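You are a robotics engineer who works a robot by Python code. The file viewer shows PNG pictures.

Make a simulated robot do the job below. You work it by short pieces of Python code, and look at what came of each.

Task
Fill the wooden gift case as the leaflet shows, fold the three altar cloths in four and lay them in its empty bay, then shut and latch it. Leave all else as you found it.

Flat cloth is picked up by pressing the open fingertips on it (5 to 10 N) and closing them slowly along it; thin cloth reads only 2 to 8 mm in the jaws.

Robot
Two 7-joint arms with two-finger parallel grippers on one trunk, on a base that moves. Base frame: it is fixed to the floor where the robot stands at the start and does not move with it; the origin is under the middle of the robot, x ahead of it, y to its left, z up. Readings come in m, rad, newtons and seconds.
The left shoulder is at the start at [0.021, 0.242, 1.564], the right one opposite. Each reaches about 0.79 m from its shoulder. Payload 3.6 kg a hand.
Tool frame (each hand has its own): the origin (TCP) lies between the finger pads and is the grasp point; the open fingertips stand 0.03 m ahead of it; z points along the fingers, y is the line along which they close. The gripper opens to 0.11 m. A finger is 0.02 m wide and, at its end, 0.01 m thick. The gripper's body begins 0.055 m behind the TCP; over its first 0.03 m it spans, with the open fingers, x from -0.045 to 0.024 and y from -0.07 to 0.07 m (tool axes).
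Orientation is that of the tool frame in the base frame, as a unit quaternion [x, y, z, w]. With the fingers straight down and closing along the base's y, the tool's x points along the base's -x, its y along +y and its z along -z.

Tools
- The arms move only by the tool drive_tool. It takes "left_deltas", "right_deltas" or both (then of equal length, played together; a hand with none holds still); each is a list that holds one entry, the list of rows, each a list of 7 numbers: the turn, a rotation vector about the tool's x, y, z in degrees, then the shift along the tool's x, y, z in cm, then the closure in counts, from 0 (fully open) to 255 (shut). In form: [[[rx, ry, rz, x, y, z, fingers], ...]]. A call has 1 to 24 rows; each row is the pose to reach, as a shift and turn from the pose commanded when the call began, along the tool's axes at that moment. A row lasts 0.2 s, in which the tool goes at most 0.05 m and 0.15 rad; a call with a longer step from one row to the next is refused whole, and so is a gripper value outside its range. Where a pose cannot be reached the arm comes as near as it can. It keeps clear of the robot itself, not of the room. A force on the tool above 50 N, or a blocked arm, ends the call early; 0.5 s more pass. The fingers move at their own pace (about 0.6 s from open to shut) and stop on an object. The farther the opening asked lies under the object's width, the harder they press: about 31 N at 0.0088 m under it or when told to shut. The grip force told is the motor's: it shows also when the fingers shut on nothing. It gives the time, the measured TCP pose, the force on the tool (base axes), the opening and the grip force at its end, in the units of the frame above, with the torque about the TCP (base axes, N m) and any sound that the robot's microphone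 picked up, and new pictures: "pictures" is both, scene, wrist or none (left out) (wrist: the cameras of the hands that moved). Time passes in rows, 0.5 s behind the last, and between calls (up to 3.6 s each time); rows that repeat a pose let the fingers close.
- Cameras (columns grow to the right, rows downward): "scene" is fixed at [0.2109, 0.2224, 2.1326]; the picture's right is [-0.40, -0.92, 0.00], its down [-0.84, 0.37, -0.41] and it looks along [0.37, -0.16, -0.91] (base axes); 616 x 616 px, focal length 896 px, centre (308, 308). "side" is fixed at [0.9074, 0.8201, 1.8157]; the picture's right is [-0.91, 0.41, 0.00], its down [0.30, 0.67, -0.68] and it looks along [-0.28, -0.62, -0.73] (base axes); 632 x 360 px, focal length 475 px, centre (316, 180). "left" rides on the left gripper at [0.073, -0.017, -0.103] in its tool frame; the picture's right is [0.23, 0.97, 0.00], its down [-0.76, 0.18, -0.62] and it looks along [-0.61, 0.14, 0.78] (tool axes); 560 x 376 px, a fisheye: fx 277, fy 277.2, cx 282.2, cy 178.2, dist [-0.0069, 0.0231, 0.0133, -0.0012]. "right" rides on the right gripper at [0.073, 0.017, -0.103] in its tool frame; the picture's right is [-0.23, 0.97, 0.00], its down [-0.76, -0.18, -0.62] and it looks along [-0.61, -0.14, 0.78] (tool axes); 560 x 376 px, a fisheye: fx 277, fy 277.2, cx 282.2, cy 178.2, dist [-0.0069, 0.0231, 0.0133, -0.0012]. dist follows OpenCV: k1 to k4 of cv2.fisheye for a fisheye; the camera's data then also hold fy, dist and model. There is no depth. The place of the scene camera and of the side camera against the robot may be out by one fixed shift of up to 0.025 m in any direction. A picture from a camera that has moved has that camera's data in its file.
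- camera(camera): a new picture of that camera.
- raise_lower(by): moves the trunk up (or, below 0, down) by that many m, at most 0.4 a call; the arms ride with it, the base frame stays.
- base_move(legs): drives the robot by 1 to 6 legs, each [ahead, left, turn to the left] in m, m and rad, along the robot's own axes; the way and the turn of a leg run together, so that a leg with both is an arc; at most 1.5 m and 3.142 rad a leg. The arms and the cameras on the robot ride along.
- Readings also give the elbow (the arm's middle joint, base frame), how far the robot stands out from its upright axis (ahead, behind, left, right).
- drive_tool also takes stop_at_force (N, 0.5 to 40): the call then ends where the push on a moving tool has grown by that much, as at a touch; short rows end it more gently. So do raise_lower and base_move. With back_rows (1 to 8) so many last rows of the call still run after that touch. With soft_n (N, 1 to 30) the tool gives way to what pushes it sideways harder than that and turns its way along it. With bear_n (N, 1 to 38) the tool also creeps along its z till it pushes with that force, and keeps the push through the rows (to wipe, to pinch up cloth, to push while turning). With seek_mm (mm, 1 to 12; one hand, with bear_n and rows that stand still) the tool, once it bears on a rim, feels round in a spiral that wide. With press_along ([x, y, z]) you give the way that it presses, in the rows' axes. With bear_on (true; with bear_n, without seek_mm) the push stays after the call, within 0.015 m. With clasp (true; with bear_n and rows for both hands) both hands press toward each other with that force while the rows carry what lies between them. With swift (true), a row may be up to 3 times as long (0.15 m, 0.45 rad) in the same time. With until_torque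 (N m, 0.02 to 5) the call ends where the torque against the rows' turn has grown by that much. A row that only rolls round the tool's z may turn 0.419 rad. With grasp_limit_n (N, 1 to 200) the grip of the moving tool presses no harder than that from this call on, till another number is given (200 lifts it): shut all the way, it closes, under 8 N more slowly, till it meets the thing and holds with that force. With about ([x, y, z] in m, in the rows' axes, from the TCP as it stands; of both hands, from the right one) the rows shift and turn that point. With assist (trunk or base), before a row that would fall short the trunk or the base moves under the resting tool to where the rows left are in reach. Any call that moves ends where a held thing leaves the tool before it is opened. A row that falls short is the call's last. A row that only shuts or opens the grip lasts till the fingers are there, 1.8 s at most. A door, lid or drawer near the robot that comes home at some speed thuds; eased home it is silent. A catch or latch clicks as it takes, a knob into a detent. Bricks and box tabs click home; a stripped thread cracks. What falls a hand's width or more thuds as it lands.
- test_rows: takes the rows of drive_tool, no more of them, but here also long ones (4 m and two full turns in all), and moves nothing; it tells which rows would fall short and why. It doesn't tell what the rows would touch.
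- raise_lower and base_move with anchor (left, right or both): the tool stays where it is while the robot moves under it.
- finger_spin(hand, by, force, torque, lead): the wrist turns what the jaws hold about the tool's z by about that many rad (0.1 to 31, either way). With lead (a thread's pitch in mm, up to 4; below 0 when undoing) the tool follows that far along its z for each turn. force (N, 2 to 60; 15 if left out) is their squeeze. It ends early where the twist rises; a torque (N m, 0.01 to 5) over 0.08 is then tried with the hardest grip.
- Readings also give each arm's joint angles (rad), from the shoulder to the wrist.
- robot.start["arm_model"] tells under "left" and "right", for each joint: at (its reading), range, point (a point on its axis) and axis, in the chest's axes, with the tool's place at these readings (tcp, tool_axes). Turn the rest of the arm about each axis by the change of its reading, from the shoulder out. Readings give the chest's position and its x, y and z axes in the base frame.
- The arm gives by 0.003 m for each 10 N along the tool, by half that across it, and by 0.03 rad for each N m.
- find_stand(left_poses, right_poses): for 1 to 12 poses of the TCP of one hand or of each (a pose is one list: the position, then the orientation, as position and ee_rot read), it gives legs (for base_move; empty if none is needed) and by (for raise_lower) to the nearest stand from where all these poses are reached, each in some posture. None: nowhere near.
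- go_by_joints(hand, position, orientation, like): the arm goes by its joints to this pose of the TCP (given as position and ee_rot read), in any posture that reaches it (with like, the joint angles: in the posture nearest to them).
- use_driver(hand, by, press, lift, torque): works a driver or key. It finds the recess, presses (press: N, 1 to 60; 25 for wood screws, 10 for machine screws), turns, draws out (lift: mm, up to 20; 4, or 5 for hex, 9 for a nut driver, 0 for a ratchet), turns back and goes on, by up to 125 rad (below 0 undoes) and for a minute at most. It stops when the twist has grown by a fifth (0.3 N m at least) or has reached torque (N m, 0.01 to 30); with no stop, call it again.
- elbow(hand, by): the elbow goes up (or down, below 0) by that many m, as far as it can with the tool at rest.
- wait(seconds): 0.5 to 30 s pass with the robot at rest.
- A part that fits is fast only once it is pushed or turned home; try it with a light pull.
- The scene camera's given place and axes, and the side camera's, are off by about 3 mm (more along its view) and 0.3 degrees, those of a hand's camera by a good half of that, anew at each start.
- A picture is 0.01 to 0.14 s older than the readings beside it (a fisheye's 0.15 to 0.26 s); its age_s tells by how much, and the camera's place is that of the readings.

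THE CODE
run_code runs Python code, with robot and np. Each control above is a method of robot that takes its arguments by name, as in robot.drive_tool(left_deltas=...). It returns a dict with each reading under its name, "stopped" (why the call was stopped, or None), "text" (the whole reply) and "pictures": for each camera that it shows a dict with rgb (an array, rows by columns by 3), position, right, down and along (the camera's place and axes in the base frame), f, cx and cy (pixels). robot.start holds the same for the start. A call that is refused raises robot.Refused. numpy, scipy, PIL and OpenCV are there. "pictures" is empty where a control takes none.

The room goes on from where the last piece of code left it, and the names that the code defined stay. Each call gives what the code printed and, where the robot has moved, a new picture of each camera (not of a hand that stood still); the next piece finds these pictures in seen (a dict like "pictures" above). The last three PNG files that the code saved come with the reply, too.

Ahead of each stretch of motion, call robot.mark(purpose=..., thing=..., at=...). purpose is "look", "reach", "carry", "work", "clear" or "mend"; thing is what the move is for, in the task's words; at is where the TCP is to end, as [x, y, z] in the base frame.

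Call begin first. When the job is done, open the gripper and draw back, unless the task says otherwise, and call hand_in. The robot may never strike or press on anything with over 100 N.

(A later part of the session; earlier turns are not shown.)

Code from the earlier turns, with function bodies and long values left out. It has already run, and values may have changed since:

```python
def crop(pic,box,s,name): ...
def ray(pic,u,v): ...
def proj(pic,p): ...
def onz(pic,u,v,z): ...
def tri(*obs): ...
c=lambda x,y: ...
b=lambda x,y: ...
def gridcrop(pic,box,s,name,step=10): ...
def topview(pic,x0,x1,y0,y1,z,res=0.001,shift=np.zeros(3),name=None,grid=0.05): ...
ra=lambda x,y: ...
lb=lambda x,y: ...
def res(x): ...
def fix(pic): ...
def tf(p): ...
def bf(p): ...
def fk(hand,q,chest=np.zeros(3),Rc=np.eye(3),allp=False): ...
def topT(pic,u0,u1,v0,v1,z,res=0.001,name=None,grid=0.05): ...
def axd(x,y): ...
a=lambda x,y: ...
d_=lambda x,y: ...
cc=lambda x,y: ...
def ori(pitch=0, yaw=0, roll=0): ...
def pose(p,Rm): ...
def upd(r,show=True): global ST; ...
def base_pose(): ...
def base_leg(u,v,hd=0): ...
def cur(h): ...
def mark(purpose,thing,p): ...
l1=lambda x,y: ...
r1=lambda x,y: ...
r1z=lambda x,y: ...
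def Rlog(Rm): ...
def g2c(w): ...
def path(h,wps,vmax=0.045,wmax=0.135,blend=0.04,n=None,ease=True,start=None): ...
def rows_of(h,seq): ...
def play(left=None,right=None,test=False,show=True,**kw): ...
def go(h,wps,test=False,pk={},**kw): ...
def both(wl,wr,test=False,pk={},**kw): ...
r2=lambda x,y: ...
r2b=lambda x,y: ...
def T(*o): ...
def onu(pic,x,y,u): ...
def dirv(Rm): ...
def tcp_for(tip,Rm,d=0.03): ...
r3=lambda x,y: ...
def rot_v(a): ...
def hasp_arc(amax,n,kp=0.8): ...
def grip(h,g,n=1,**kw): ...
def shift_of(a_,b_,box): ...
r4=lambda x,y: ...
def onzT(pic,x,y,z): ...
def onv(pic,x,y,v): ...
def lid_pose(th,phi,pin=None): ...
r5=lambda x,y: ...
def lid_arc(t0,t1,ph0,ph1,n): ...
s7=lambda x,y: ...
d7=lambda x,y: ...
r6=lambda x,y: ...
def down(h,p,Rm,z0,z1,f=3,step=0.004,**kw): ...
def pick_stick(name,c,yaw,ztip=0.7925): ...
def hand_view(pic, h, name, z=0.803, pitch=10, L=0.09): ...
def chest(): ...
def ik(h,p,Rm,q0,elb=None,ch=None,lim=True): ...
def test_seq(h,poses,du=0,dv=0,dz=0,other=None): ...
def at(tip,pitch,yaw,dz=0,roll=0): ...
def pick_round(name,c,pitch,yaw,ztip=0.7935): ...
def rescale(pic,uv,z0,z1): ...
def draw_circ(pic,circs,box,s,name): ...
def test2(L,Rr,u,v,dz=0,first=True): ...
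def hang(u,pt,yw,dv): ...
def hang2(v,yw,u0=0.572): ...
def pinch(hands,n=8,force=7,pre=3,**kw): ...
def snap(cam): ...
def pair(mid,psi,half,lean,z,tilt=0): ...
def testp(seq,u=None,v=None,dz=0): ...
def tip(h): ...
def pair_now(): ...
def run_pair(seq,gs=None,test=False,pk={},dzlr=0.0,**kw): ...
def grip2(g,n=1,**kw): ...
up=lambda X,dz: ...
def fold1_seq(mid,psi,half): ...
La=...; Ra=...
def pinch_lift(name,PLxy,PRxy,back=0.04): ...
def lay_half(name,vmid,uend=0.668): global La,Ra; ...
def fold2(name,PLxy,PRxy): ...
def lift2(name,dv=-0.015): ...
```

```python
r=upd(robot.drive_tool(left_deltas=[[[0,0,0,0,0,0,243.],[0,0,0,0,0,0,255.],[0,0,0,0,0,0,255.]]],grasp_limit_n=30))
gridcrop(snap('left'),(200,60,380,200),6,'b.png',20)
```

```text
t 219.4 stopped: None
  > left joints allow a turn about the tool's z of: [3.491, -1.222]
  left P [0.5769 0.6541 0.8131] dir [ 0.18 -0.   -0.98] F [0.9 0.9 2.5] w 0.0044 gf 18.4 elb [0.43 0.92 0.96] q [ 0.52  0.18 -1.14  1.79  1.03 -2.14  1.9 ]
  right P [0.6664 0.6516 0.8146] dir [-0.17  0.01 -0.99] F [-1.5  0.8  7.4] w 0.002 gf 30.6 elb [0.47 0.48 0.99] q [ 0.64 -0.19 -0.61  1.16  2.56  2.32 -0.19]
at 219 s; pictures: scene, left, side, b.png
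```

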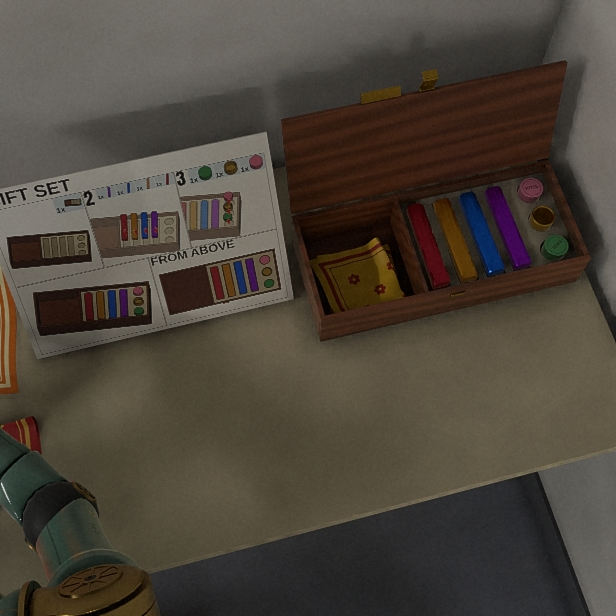

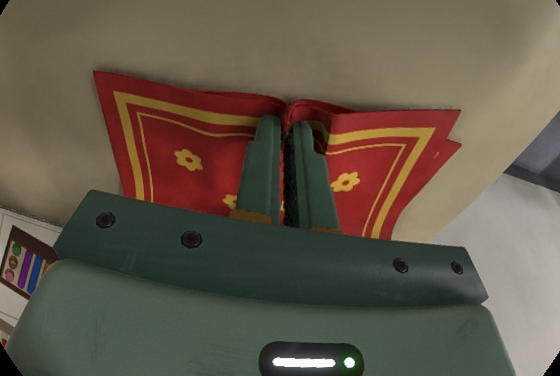

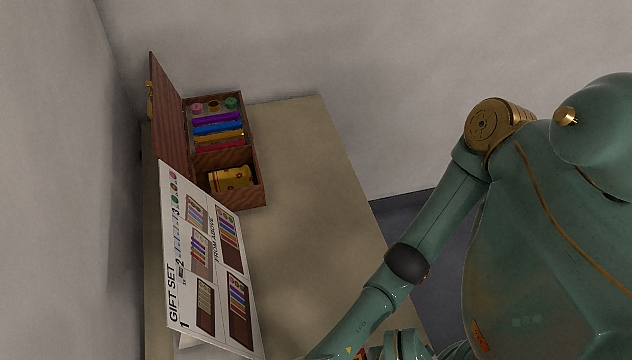

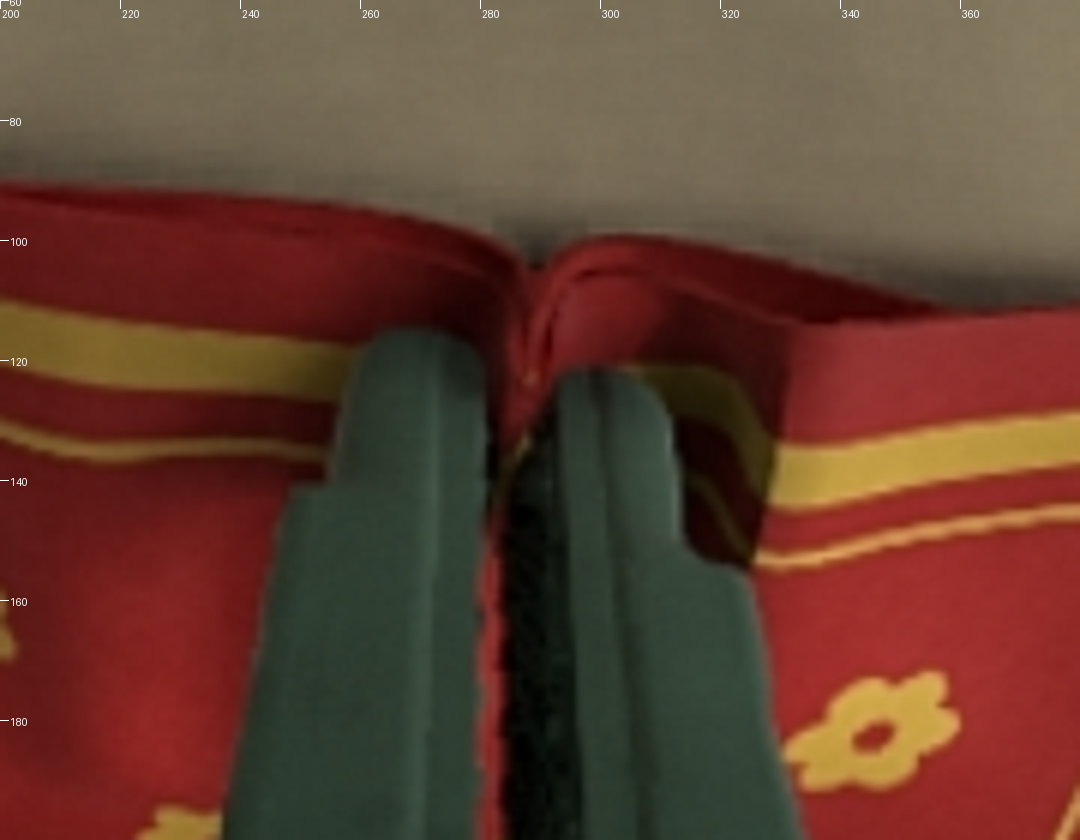

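```python
mark('work','red altar cloth',[0.645,0.59,1.03])
lift2('red altar cloth')
```

```text
[0.6218 0.6529 0.7843] 88.32050080099467 0.03944707323638001 -0.001438560551467405
every row is in reach
t 223.7 stopped: None
  > left joints allow a turn about the tool's z of: [3.84, -2.443]
  > right joints allow a turn about the tool's z of: [1.571, -4.538]
  left P [0.6426 0.6847 1.0239] dir [ 0.2  -0.18 -0.96] F [ 0.1 -2.2  0. ] w 0.0036 gf 31.2 elb [0.54 0.97 1.08] q [ 1.04  0.34 -1.01  2.05  1.86 -2.4   0.67]
  right P [0.6409 0.5914 1.0263] dir [ 0.2   0.17 -0.96] F [-0.7  2.7 -0.4] w 0.002 gf 30.8 elb [0.52 0.35 1.03] q [ 0.86  0.25 -0.79  2.1   2.62  2.88  1.44]
at 224 s; pictures: scene, right, left, side, a.png, b.png
```

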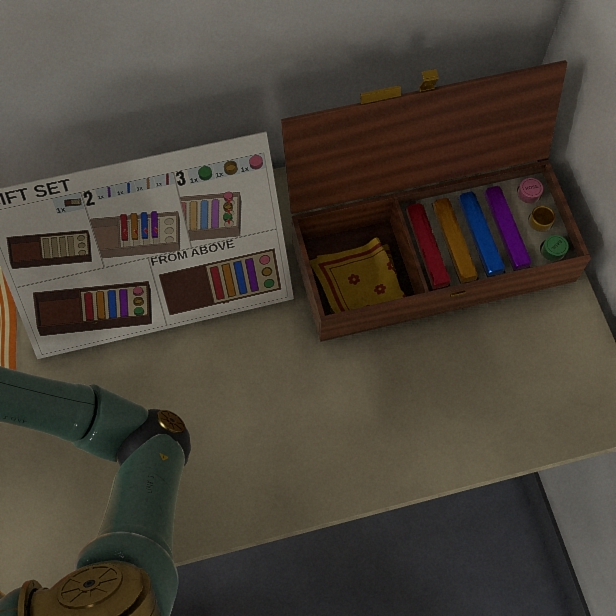

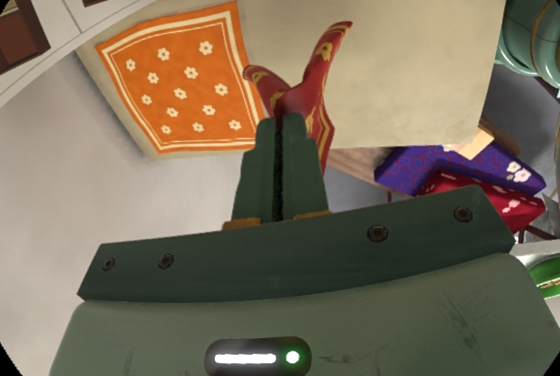

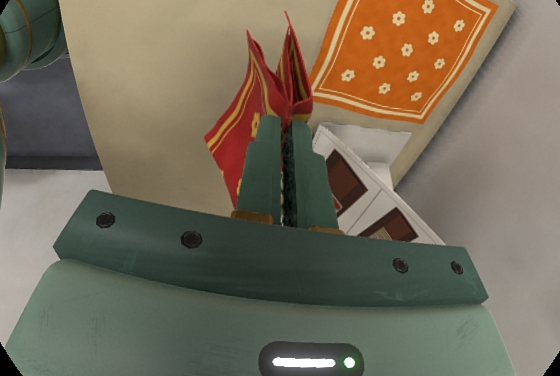

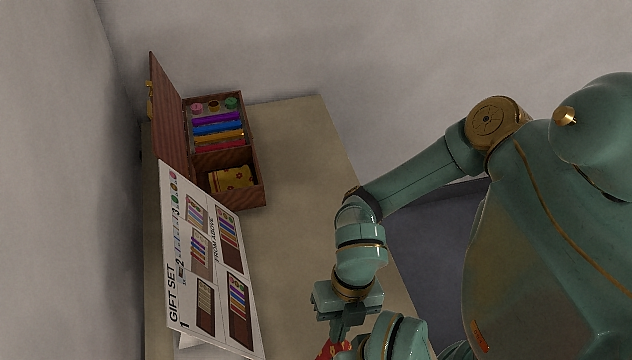

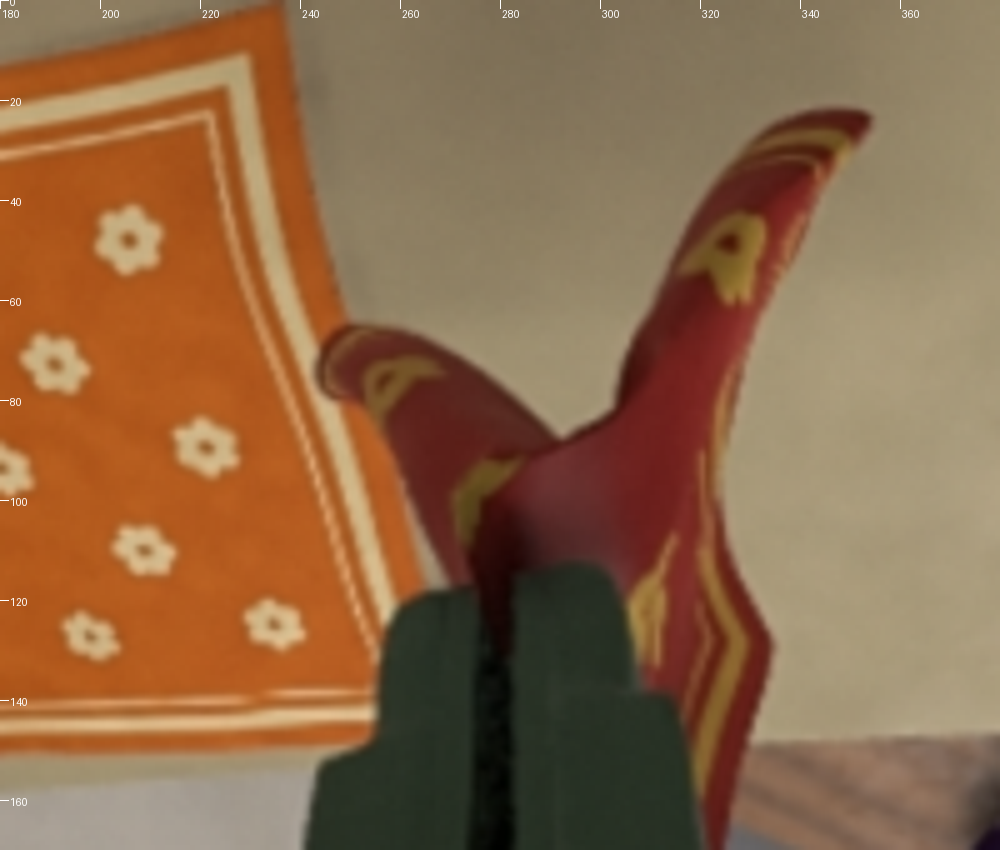

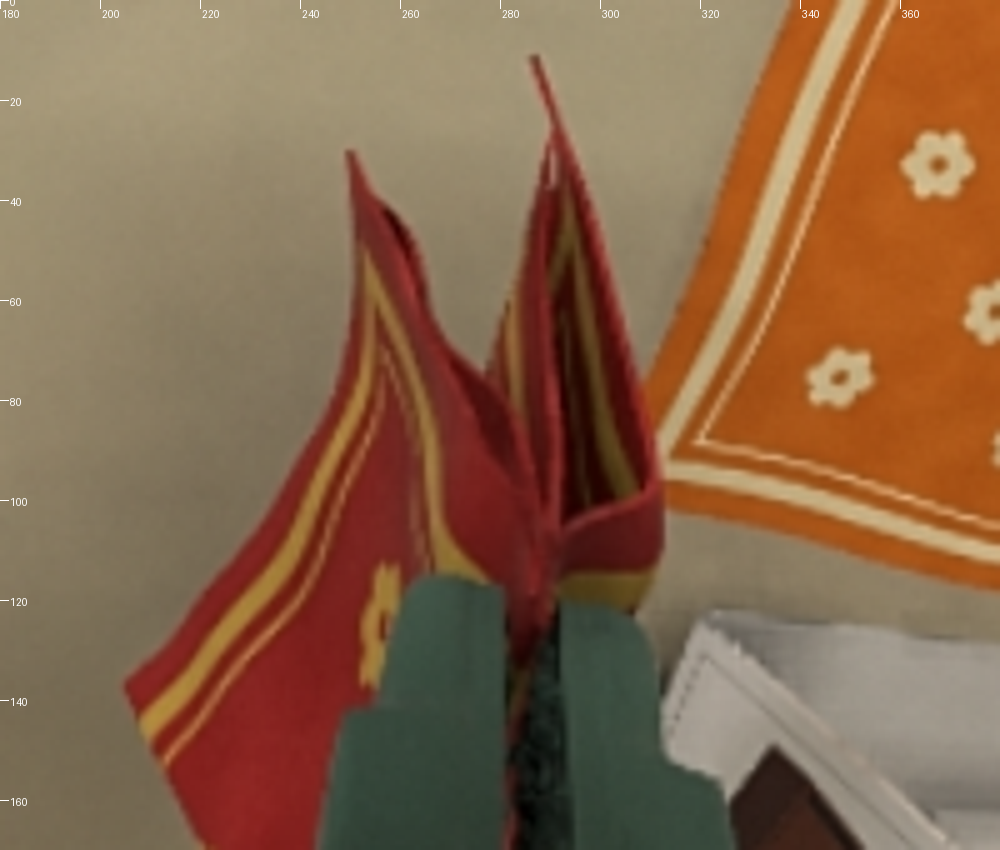

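```python
def to_bay(name,zhover):
    mark('carry',name,[0.735,-0.056,0.84])
    upd(robot.base_move(legs=[base_leg(0.237,0.085)]));print(base_pose())
    m,psi,half,dzlr=pair_now()
    seq=[pair([0.78,-0.005],0,half,9.5,0.997,20),pair([0.82,-0.012],0,half,9,zhover,24)]
    r=run_pair(seq,test=True,pk=dict(vmax=0.025),dzlr=dzlr)
    if 'every row' in r['text']:
        run_pair(seq,pk=dict(vmax=0.025),dzlr=dzlr)
        gridcrop(snap('right'),(130,0,430,200),4,'a.png',20);gridcrop(snap('left'),(130,0,430,200),4,'b.png',20)
        gridcrop(snap('side'),(150,80,300,230),6,'c.png')
to_bay('red altar cloth',0.955)
```

```text
t 227.7 stopped: None
  left P [0.6462 0.1333 1.0243] dir [ 0.2  -0.17 -0.96] F [ 0.1 -3.3 -0.1] w 0.0036 gf 31.2 elb [0.55 0.42 1.08] q [ 1.04  0.34 -1.01  2.06  1.86 -2.4   0.68]
  right P [0.6453 0.0401 1.0263] dir [ 0.2   0.18 -0.96] F [-0.6  3.4 -0.2] w 0.002 gf 31.1 elb [ 0.52 -0.2   1.03] q [ 0.85  0.25 -0.78  2.1   2.62  2.88  1.44]
(np.float64(0.23443697102144917), np.float64(0.09273600497265445), np.float64(0.24537949839374673))
every row is in reach
t 230.5 stopped: None
  > left joints allow a turn about the tool's z of: [2.967, -2.443]
  > right joints allow a turn about the tool's z of: [1.222, -4.189]
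  left P [0.8087 0.0362 0.9807] dir [ 0.4  -0.16 -0.9 ] F [-0.4 -0.3  0.1] w 0.0036 gf 31.0 elb [0.56 0.29 1.09] q [ 1.09 -0.08 -0.97  1.22  1.09 -1.82 -0.08]
  right P [ 0.8077 -0.0567  0.9831] dir [ 0.4   0.15 -0.9 ] F [-0.8  0.2 -0.5] w 0.002 gf 30.7 elb [ 0.49 -0.14  1.  ] q [ 0.7   0.   -0.19  1.66  2.52  2.25  1.  ]
at 231 s; pictures: scene, right, left, side, a.png, b.png, c.png
```

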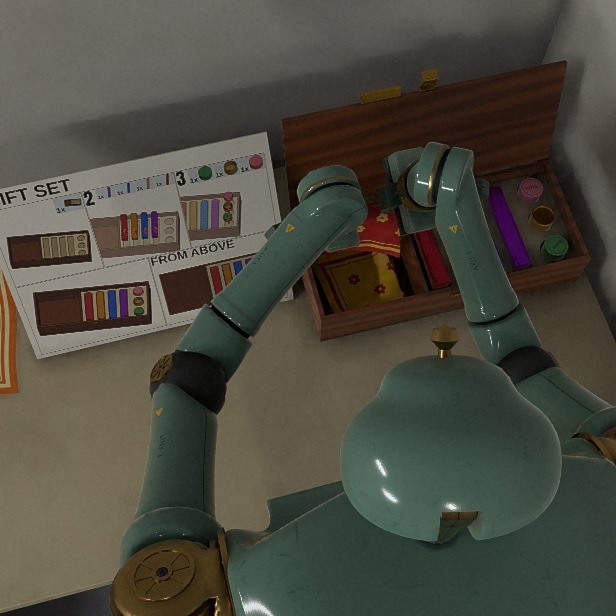

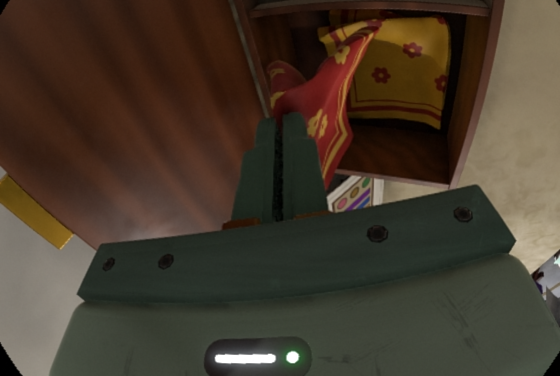

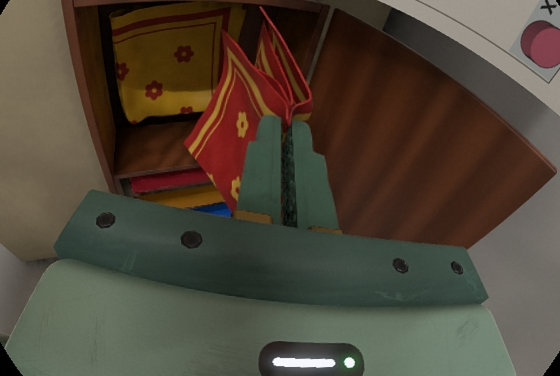

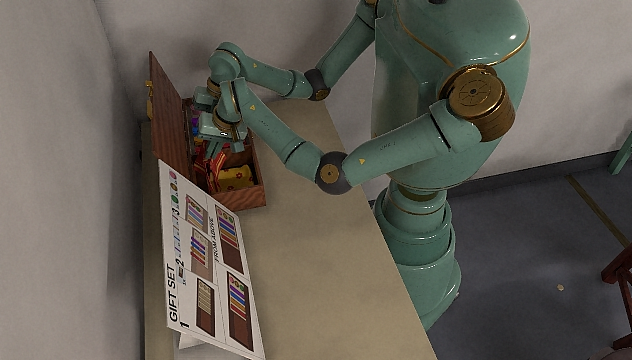

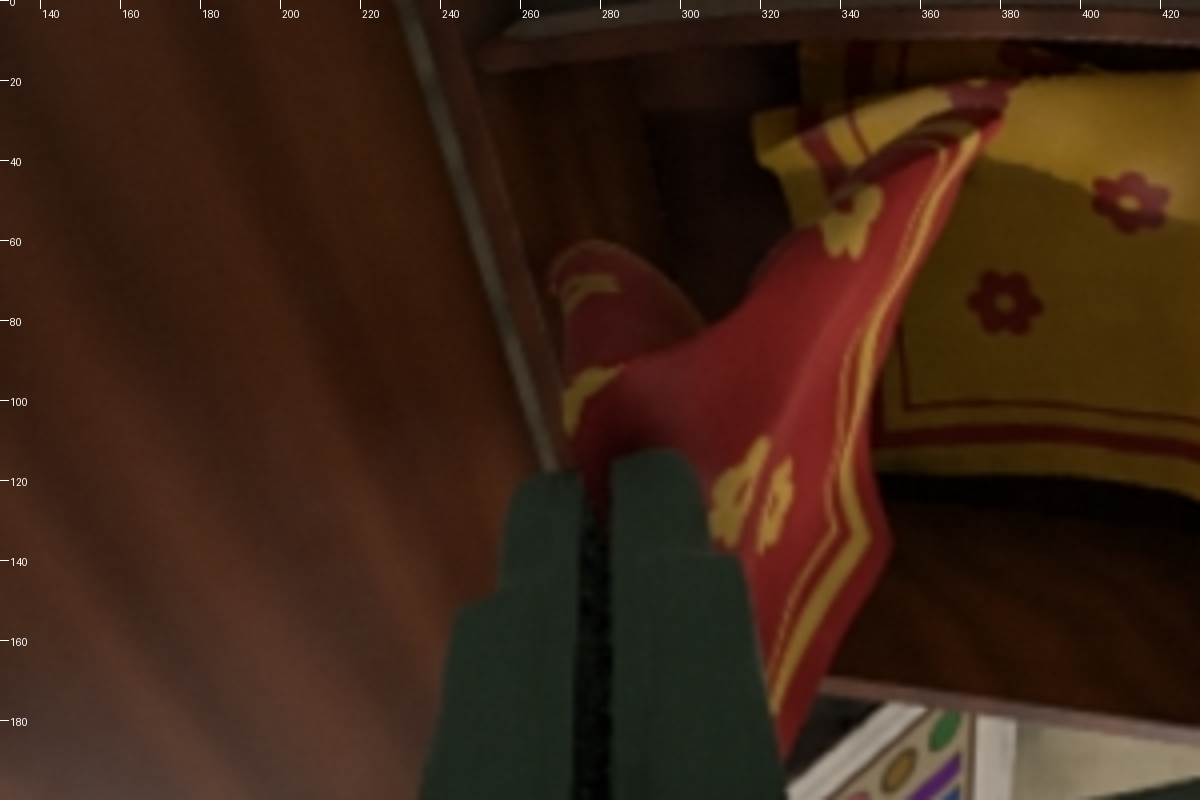

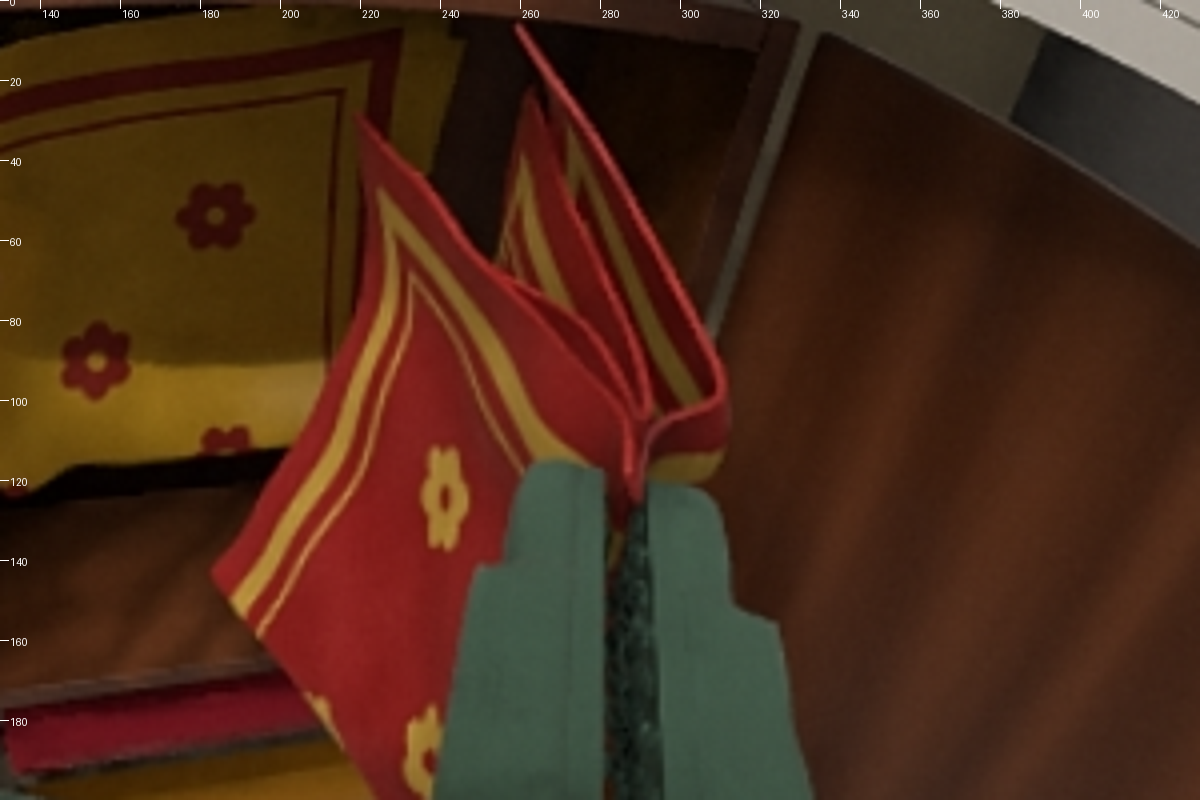

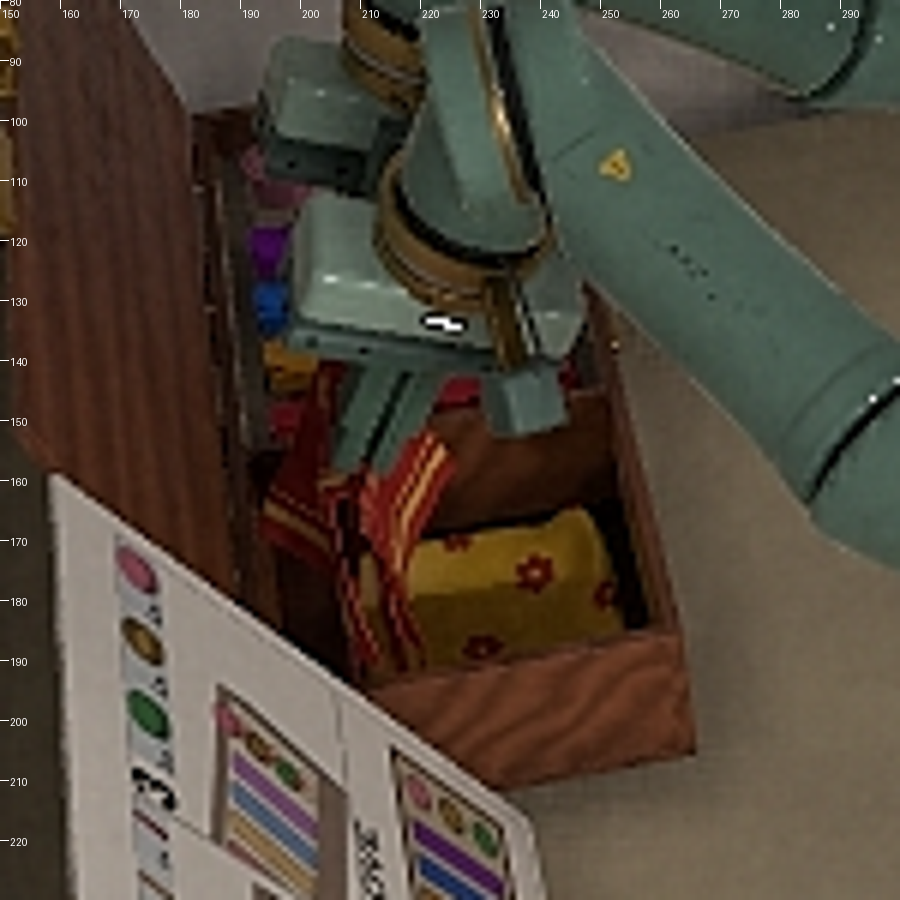

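```python
def lay_bay(name,dz,vm=-0.010,ub=0.863,uf=0.729):
    m,psi,half,dzlr=pair_now()
    seq=[pair([ub-0.004,vm],0,half,9,0.922+dz,29),pair([ub,vm],0,half,9,0.898+dz,29),pair([0.83,vm],0,half,9,0.886+dz,22),pair([0.775,vm],0,half,9,0.843+dz,7),pair([uf,vm],0,half,9,0.804+dz,-7)]
    r=run_pair(seq,test=True,pk=dict(vmax=0.0135,wmax=0.08),dzlr=dzlr)
    if 'every row' in r['text']:
        mark('carry',name,seq[-1][1][0])
        run_pair(seq,pk=dict(vmax=0.0135,wmax=0.08),dzlr=dzlr)
        gridcrop(snap('right'),(60,0,400,230),3.6,'a.png',20);gridcrop(snap('left'),(180,0,520,230),3.6,'b.png',20)
        gridcrop(snap('scene'),(290,190,440,340),6,'c.png')
lay_bay('red altar cloth',0.012)
```

```text
every row is in reach
t 236.8 stopped: None
  > left joints allow a turn about the tool's z of: [2.793, -3.316]
  > right joints allow a turn about the tool's z of: [1.745, -4.014]
  left P [0.7323 0.0355 0.8448] dir [-0.12 -0.16 -0.98] F [-0.3 -0.4  0.2] w 0.0036 gf 30.6 elb [0.54 0.25 1.06] q [ 0.98 -0.21 -0.9   0.79  1.33 -1.85 -0.22]
  right P [ 0.7329 -0.0561  0.8467] dir [-0.12  0.16 -0.98] F [-0.   0.6  0.1] w 0.002 gf 31.3 elb [ 0.47 -0.14  0.99] q [ 0.62 -0.   -0.18  1.33  2.45  2.48  0.86]
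at 237 s; pictures: scene, right, left, side, a.png, b.png, c.png
```

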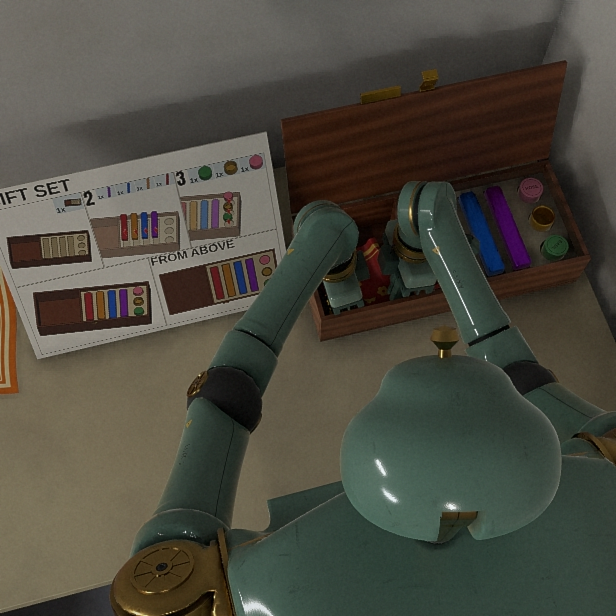

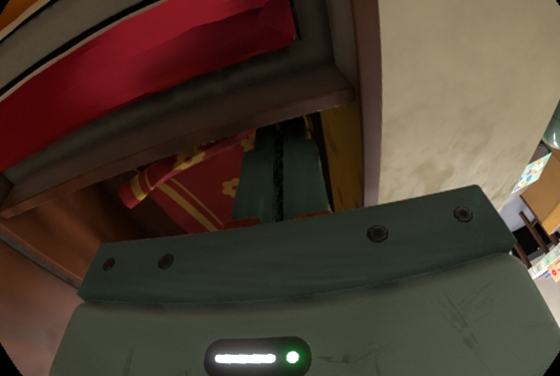

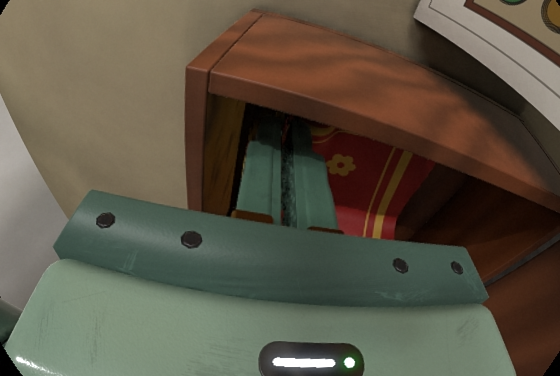

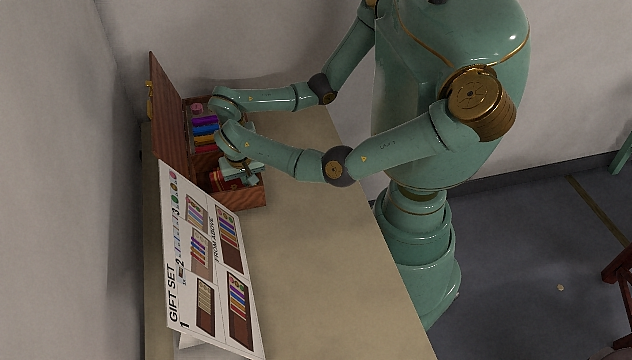

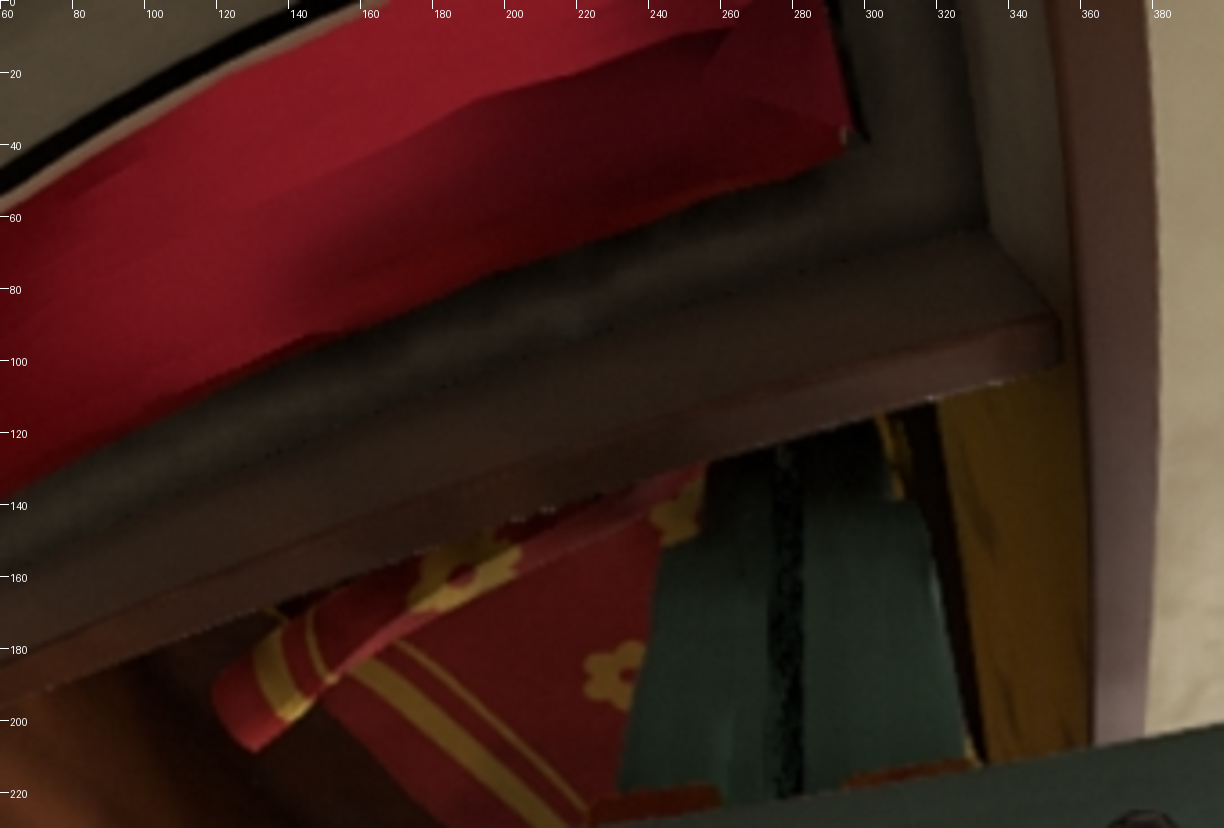

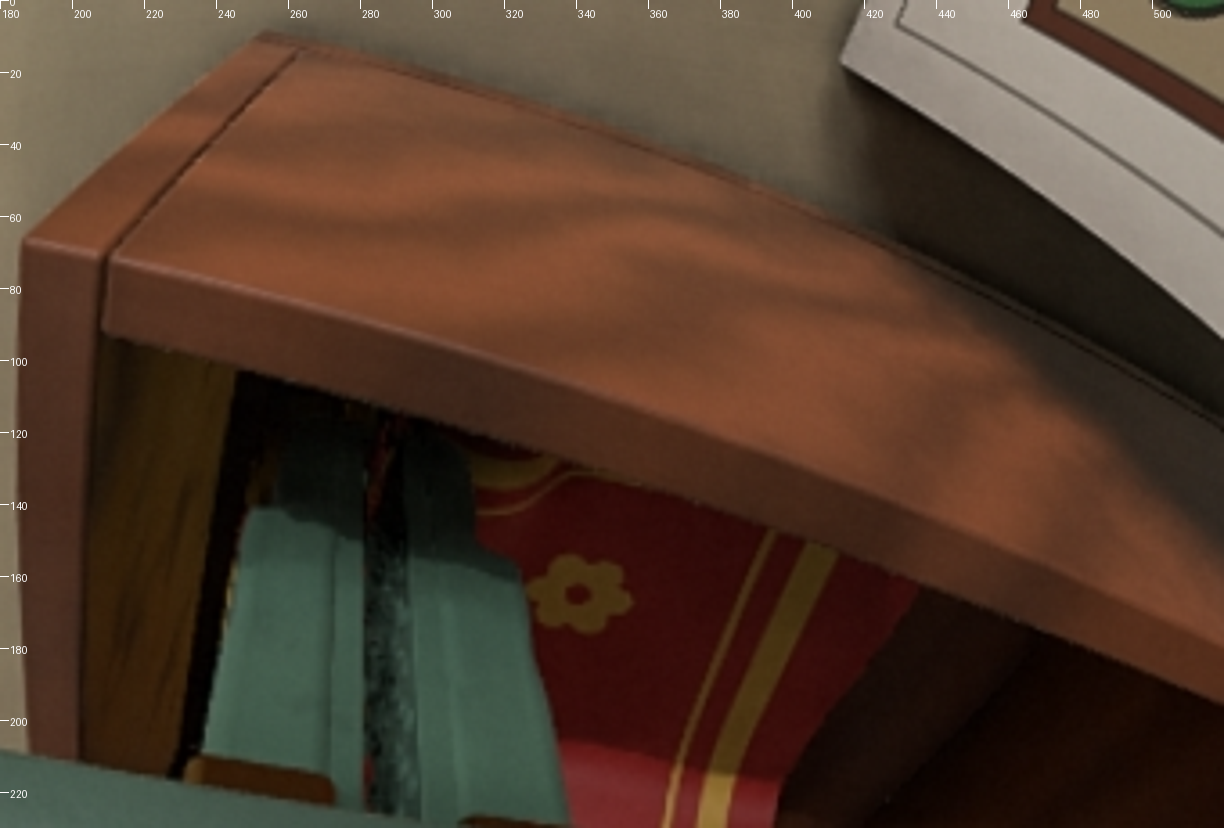

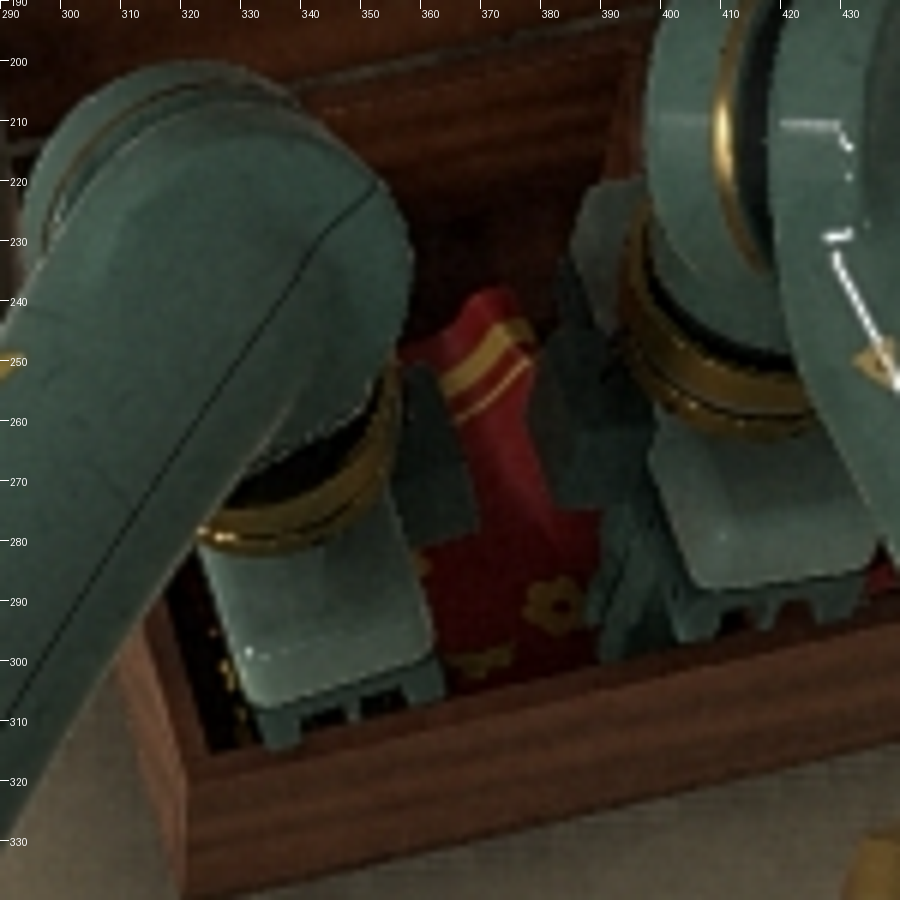

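```python
def release_bay(name,end=None):
    m,psi,half,dzlr=pair_now()
    seq=[pair([0.730,m[1]],0,half+0.002,9,0.858,-5),pair([0.728,m[1]],0,half+0.01,8,0.898,0),end or pair([0.67,m[1]+0.035],0,0.107,0,0.90,0)]
    mark('clear',name,seq[-1][1][0])
    grip2(g2c(0.018),1,grasp_limit_n=200)
    run_pair(seq,[None,g2c(0.03),g2c(0.034)],pk=dict(vmax=0.025),dzlr=dzlr)
    Sn=snap('scene');gridcrop(Sn,(290,190,440,340),6,'c.png');gridcrop(snap('side'),(170,120,290,230),8,'b.png')
    gridcrop(snap('right'),(60,60,340,260),4,'a.png',20)
release_bay('red altar cloth')
```

```text
t 237.7 stopped: None
  > left joints allow a turn about the tool's z of: [2.793, -3.316]
  > right joints allow a turn about the tool's z of: [1.745, -4.014]
  left P [0.7322 0.0357 0.8447] dir [-0.12 -0.16 -0.98] F [-0.1  0.2  0. ] w 0.0176 gf 0.0 elb [0.54 0.25 1.06] q [ 0.98 -0.21 -0.9   0.79  1.33 -1.85 -0.22]
  right P [ 0.7328 -0.056   0.8467] dir [-0.12  0.16 -0.98] F [-0.3  0.2 -0.4] w 0.018 gf 0.1 elb [ 0.47 -0.14  0.99] q [ 0.62 -0.   -0.18  1.33  2.45  2.48  0.86]
t 240.0 stopped: None
  > left joints allow a turn about the tool's z of: [3.665, -2.618]
  > right joints allow a turn about the tool's z of: [1.92, -4.189]
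  left P [0.6696 0.1319 0.9294] dir [ 0. -0. -1.] F [-0.3  0.   0.3] w 0.0336 gf 0.1 elb [0.53 0.38 1.04] q [ 0.93  0.2  -1.03  1.67  1.78 -2.45  0.51]
  right P [ 0.6702 -0.0827  0.931 ] dir [-0.    0.01 -1.  ] F [-0.1  0.1 -0.4] w 0.0332 gf 0.1 elb [ 0.47 -0.25  1.  ] q [ 0.65  0.41 -0.59  1.89  2.54  2.88  1.03]
at 240 s; pictures: scene, right, left, side, c.png, b.png, a.png
```

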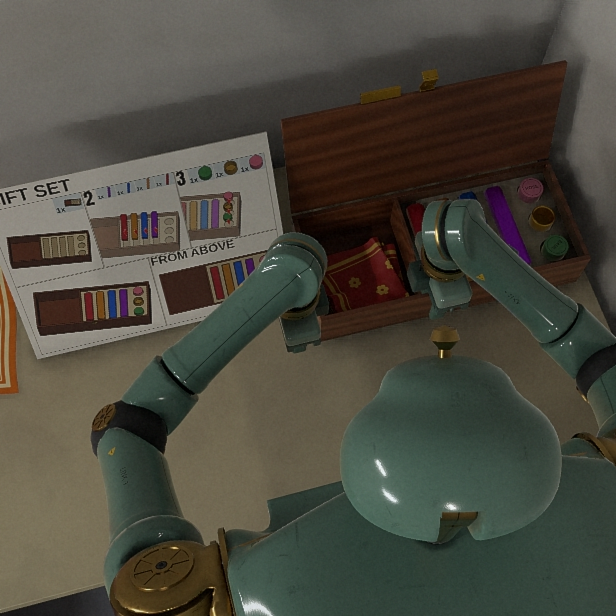

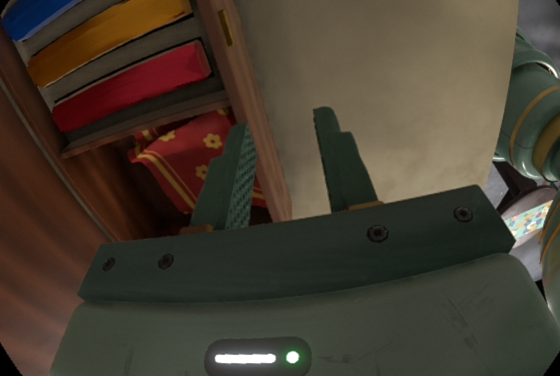

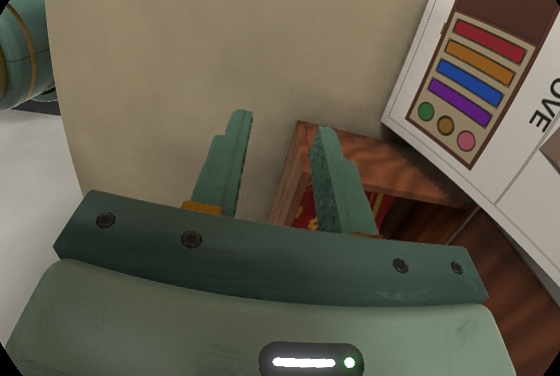

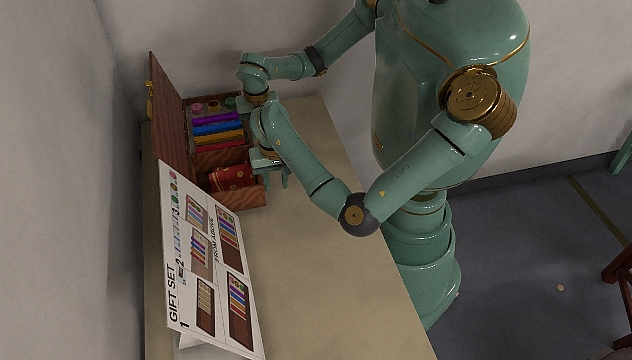

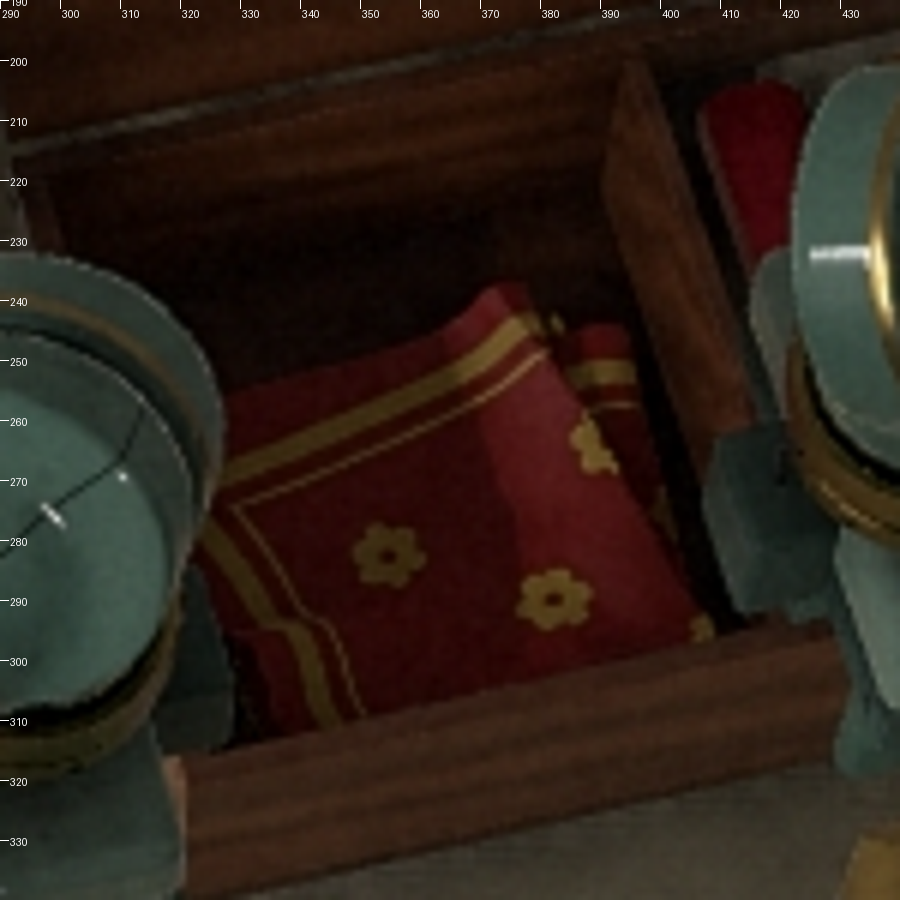

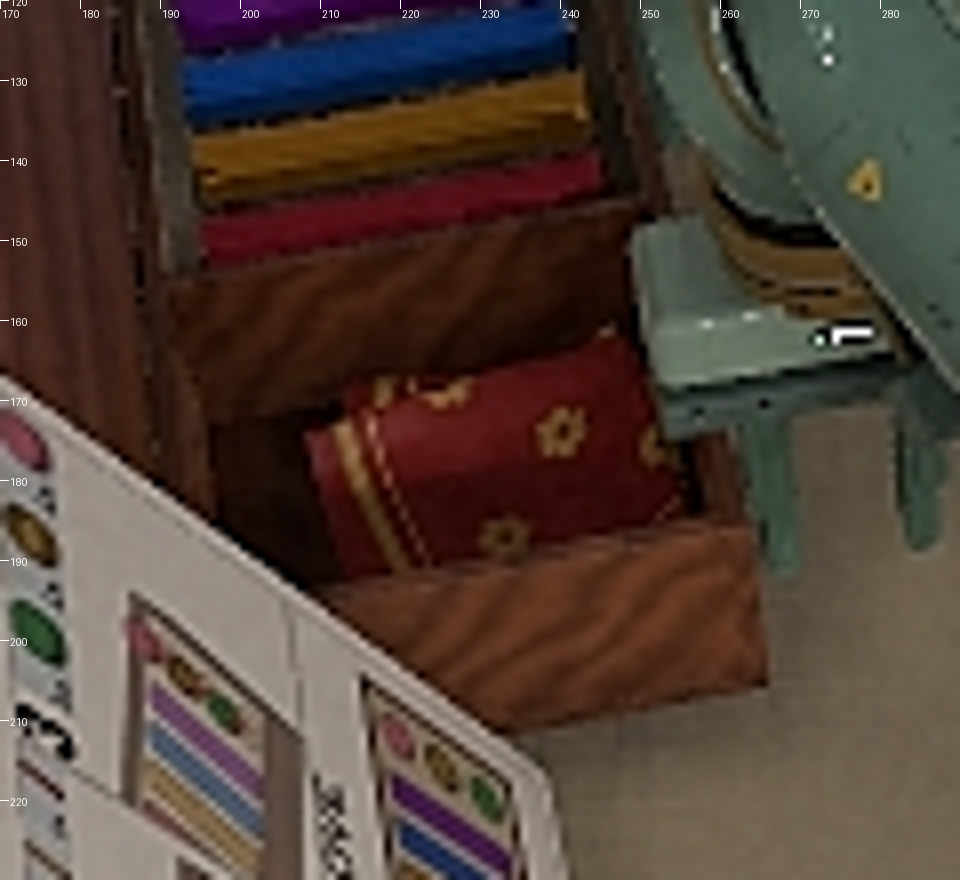

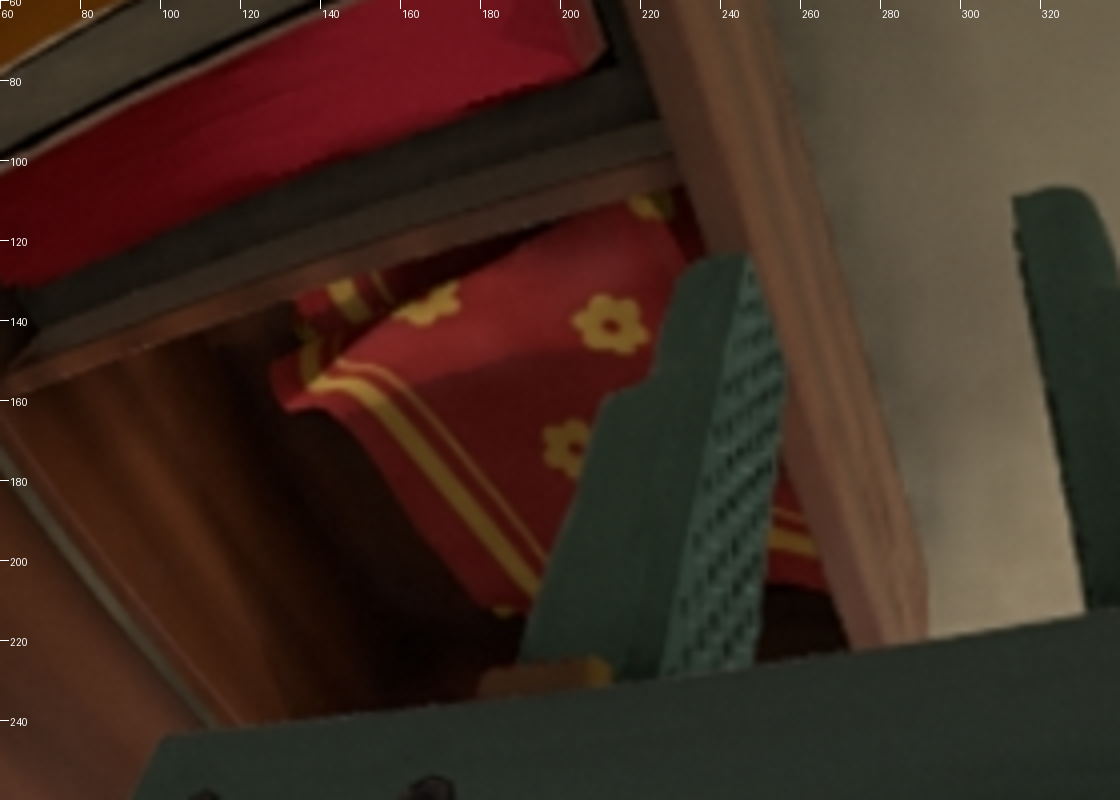

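```python
bv=0.645;o=np.array([0.235-base_pose()[0],bv-base_pose()[1]])
t=testp([pair(np.array([0.64,0.08])+o,0,0.107,0,0.90),pair([0.774,0.69],-2,0.097,0,0.83),pair([0.774,0.69],-2,0.097,0,0.78),pair([0.56,0.69],-2,0.097,0,0.78),pair([0.56,0.69],-2,0.097,0,0.81)]+fold1_seq([0.655,0.68],-2,0.108),0.235,bv);print(t)
seq=[pair(np.array([0.66,0.69])-o,-2,0.097,0,0.875)]
if 'every row' in t:
    mark('reach','orange altar cloth',[0.77,0.593,0.86])
    run_pair(seq,pk=dict(vmax=0.035),show=False)
    upd(robot.base_move(legs=[base_leg(0.235,bv)]));print(base_pose())
    run_pair([pair([0.76,0.69],-2,0.097,0,0.85),pair([0.774,0.69],-2,0.097,0,0.83)],pk=dict(vmax=0.035))
    Ra=snap('right');La=snap('left')
    topT(Ra,0.70,1.04,0.50,0.86,0.782,0.0004,'a.png',0.02);topT(La,0.70,1.04,0.50,0.86,0.782,0.0004,'b.png',0.02)
    topT(snap('scene'),0.68,0.90,-0.12,0.12,0.808,0.0003,'c.png',0.02)
```

```text
every row is in reach
t 245.2 stopped: None
  left P [0.6619 0.7875 0.9053] dir [-0.    0.01 -1.  ] F [-0.3  0.5  0.4] w 0.0336 gf 0.1 elb [0.49 1.01 1.03] q [ 0.78  0.46 -0.9   1.83  1.75 -2.41  0.3 ]
  right P [0.6544 0.5935 0.9049] dir [ 0. -0. -1.] F [-0.3 -0.2 -0.1] w 0.0332 gf 0.0 elb [0.47 0.39 0.99] q [ 0.65  0.1  -0.76  1.74  2.39  2.8   1.26]
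(np.float64(0.23648353660181162), np.float64(0.6463169941416516), np.float64(0.24537949839374673))
t 246.8 stopped: None
  > left joints allow a turn about the tool's z of: [2.618, -3.84]
  > right joints allow a turn about the tool's z of: [1.222, -4.363]
  left P [0.7774 0.7866 0.8609] dir [ 0.  0. -1.] F [-0.5  0.3  0.3] w 0.0336 gf 0.1 elb [0.53 0.93 1.04] q [ 0.91  0.21 -0.8   1.18  1.37 -2.07 -0.3 ]
  right P [0.7711 0.5932 0.8602] dir [ 0. -0. -1.] F [-0.5  0.1  0.1] w 0.0332 gf 0.0 elb [0.51 0.47 1.02] q [ 0.79 -0.18 -0.39  1.06  2.47  2.2   1.26]
at 247 s; pictures: scene, right, left, side, a.png, b.png, c.png
```

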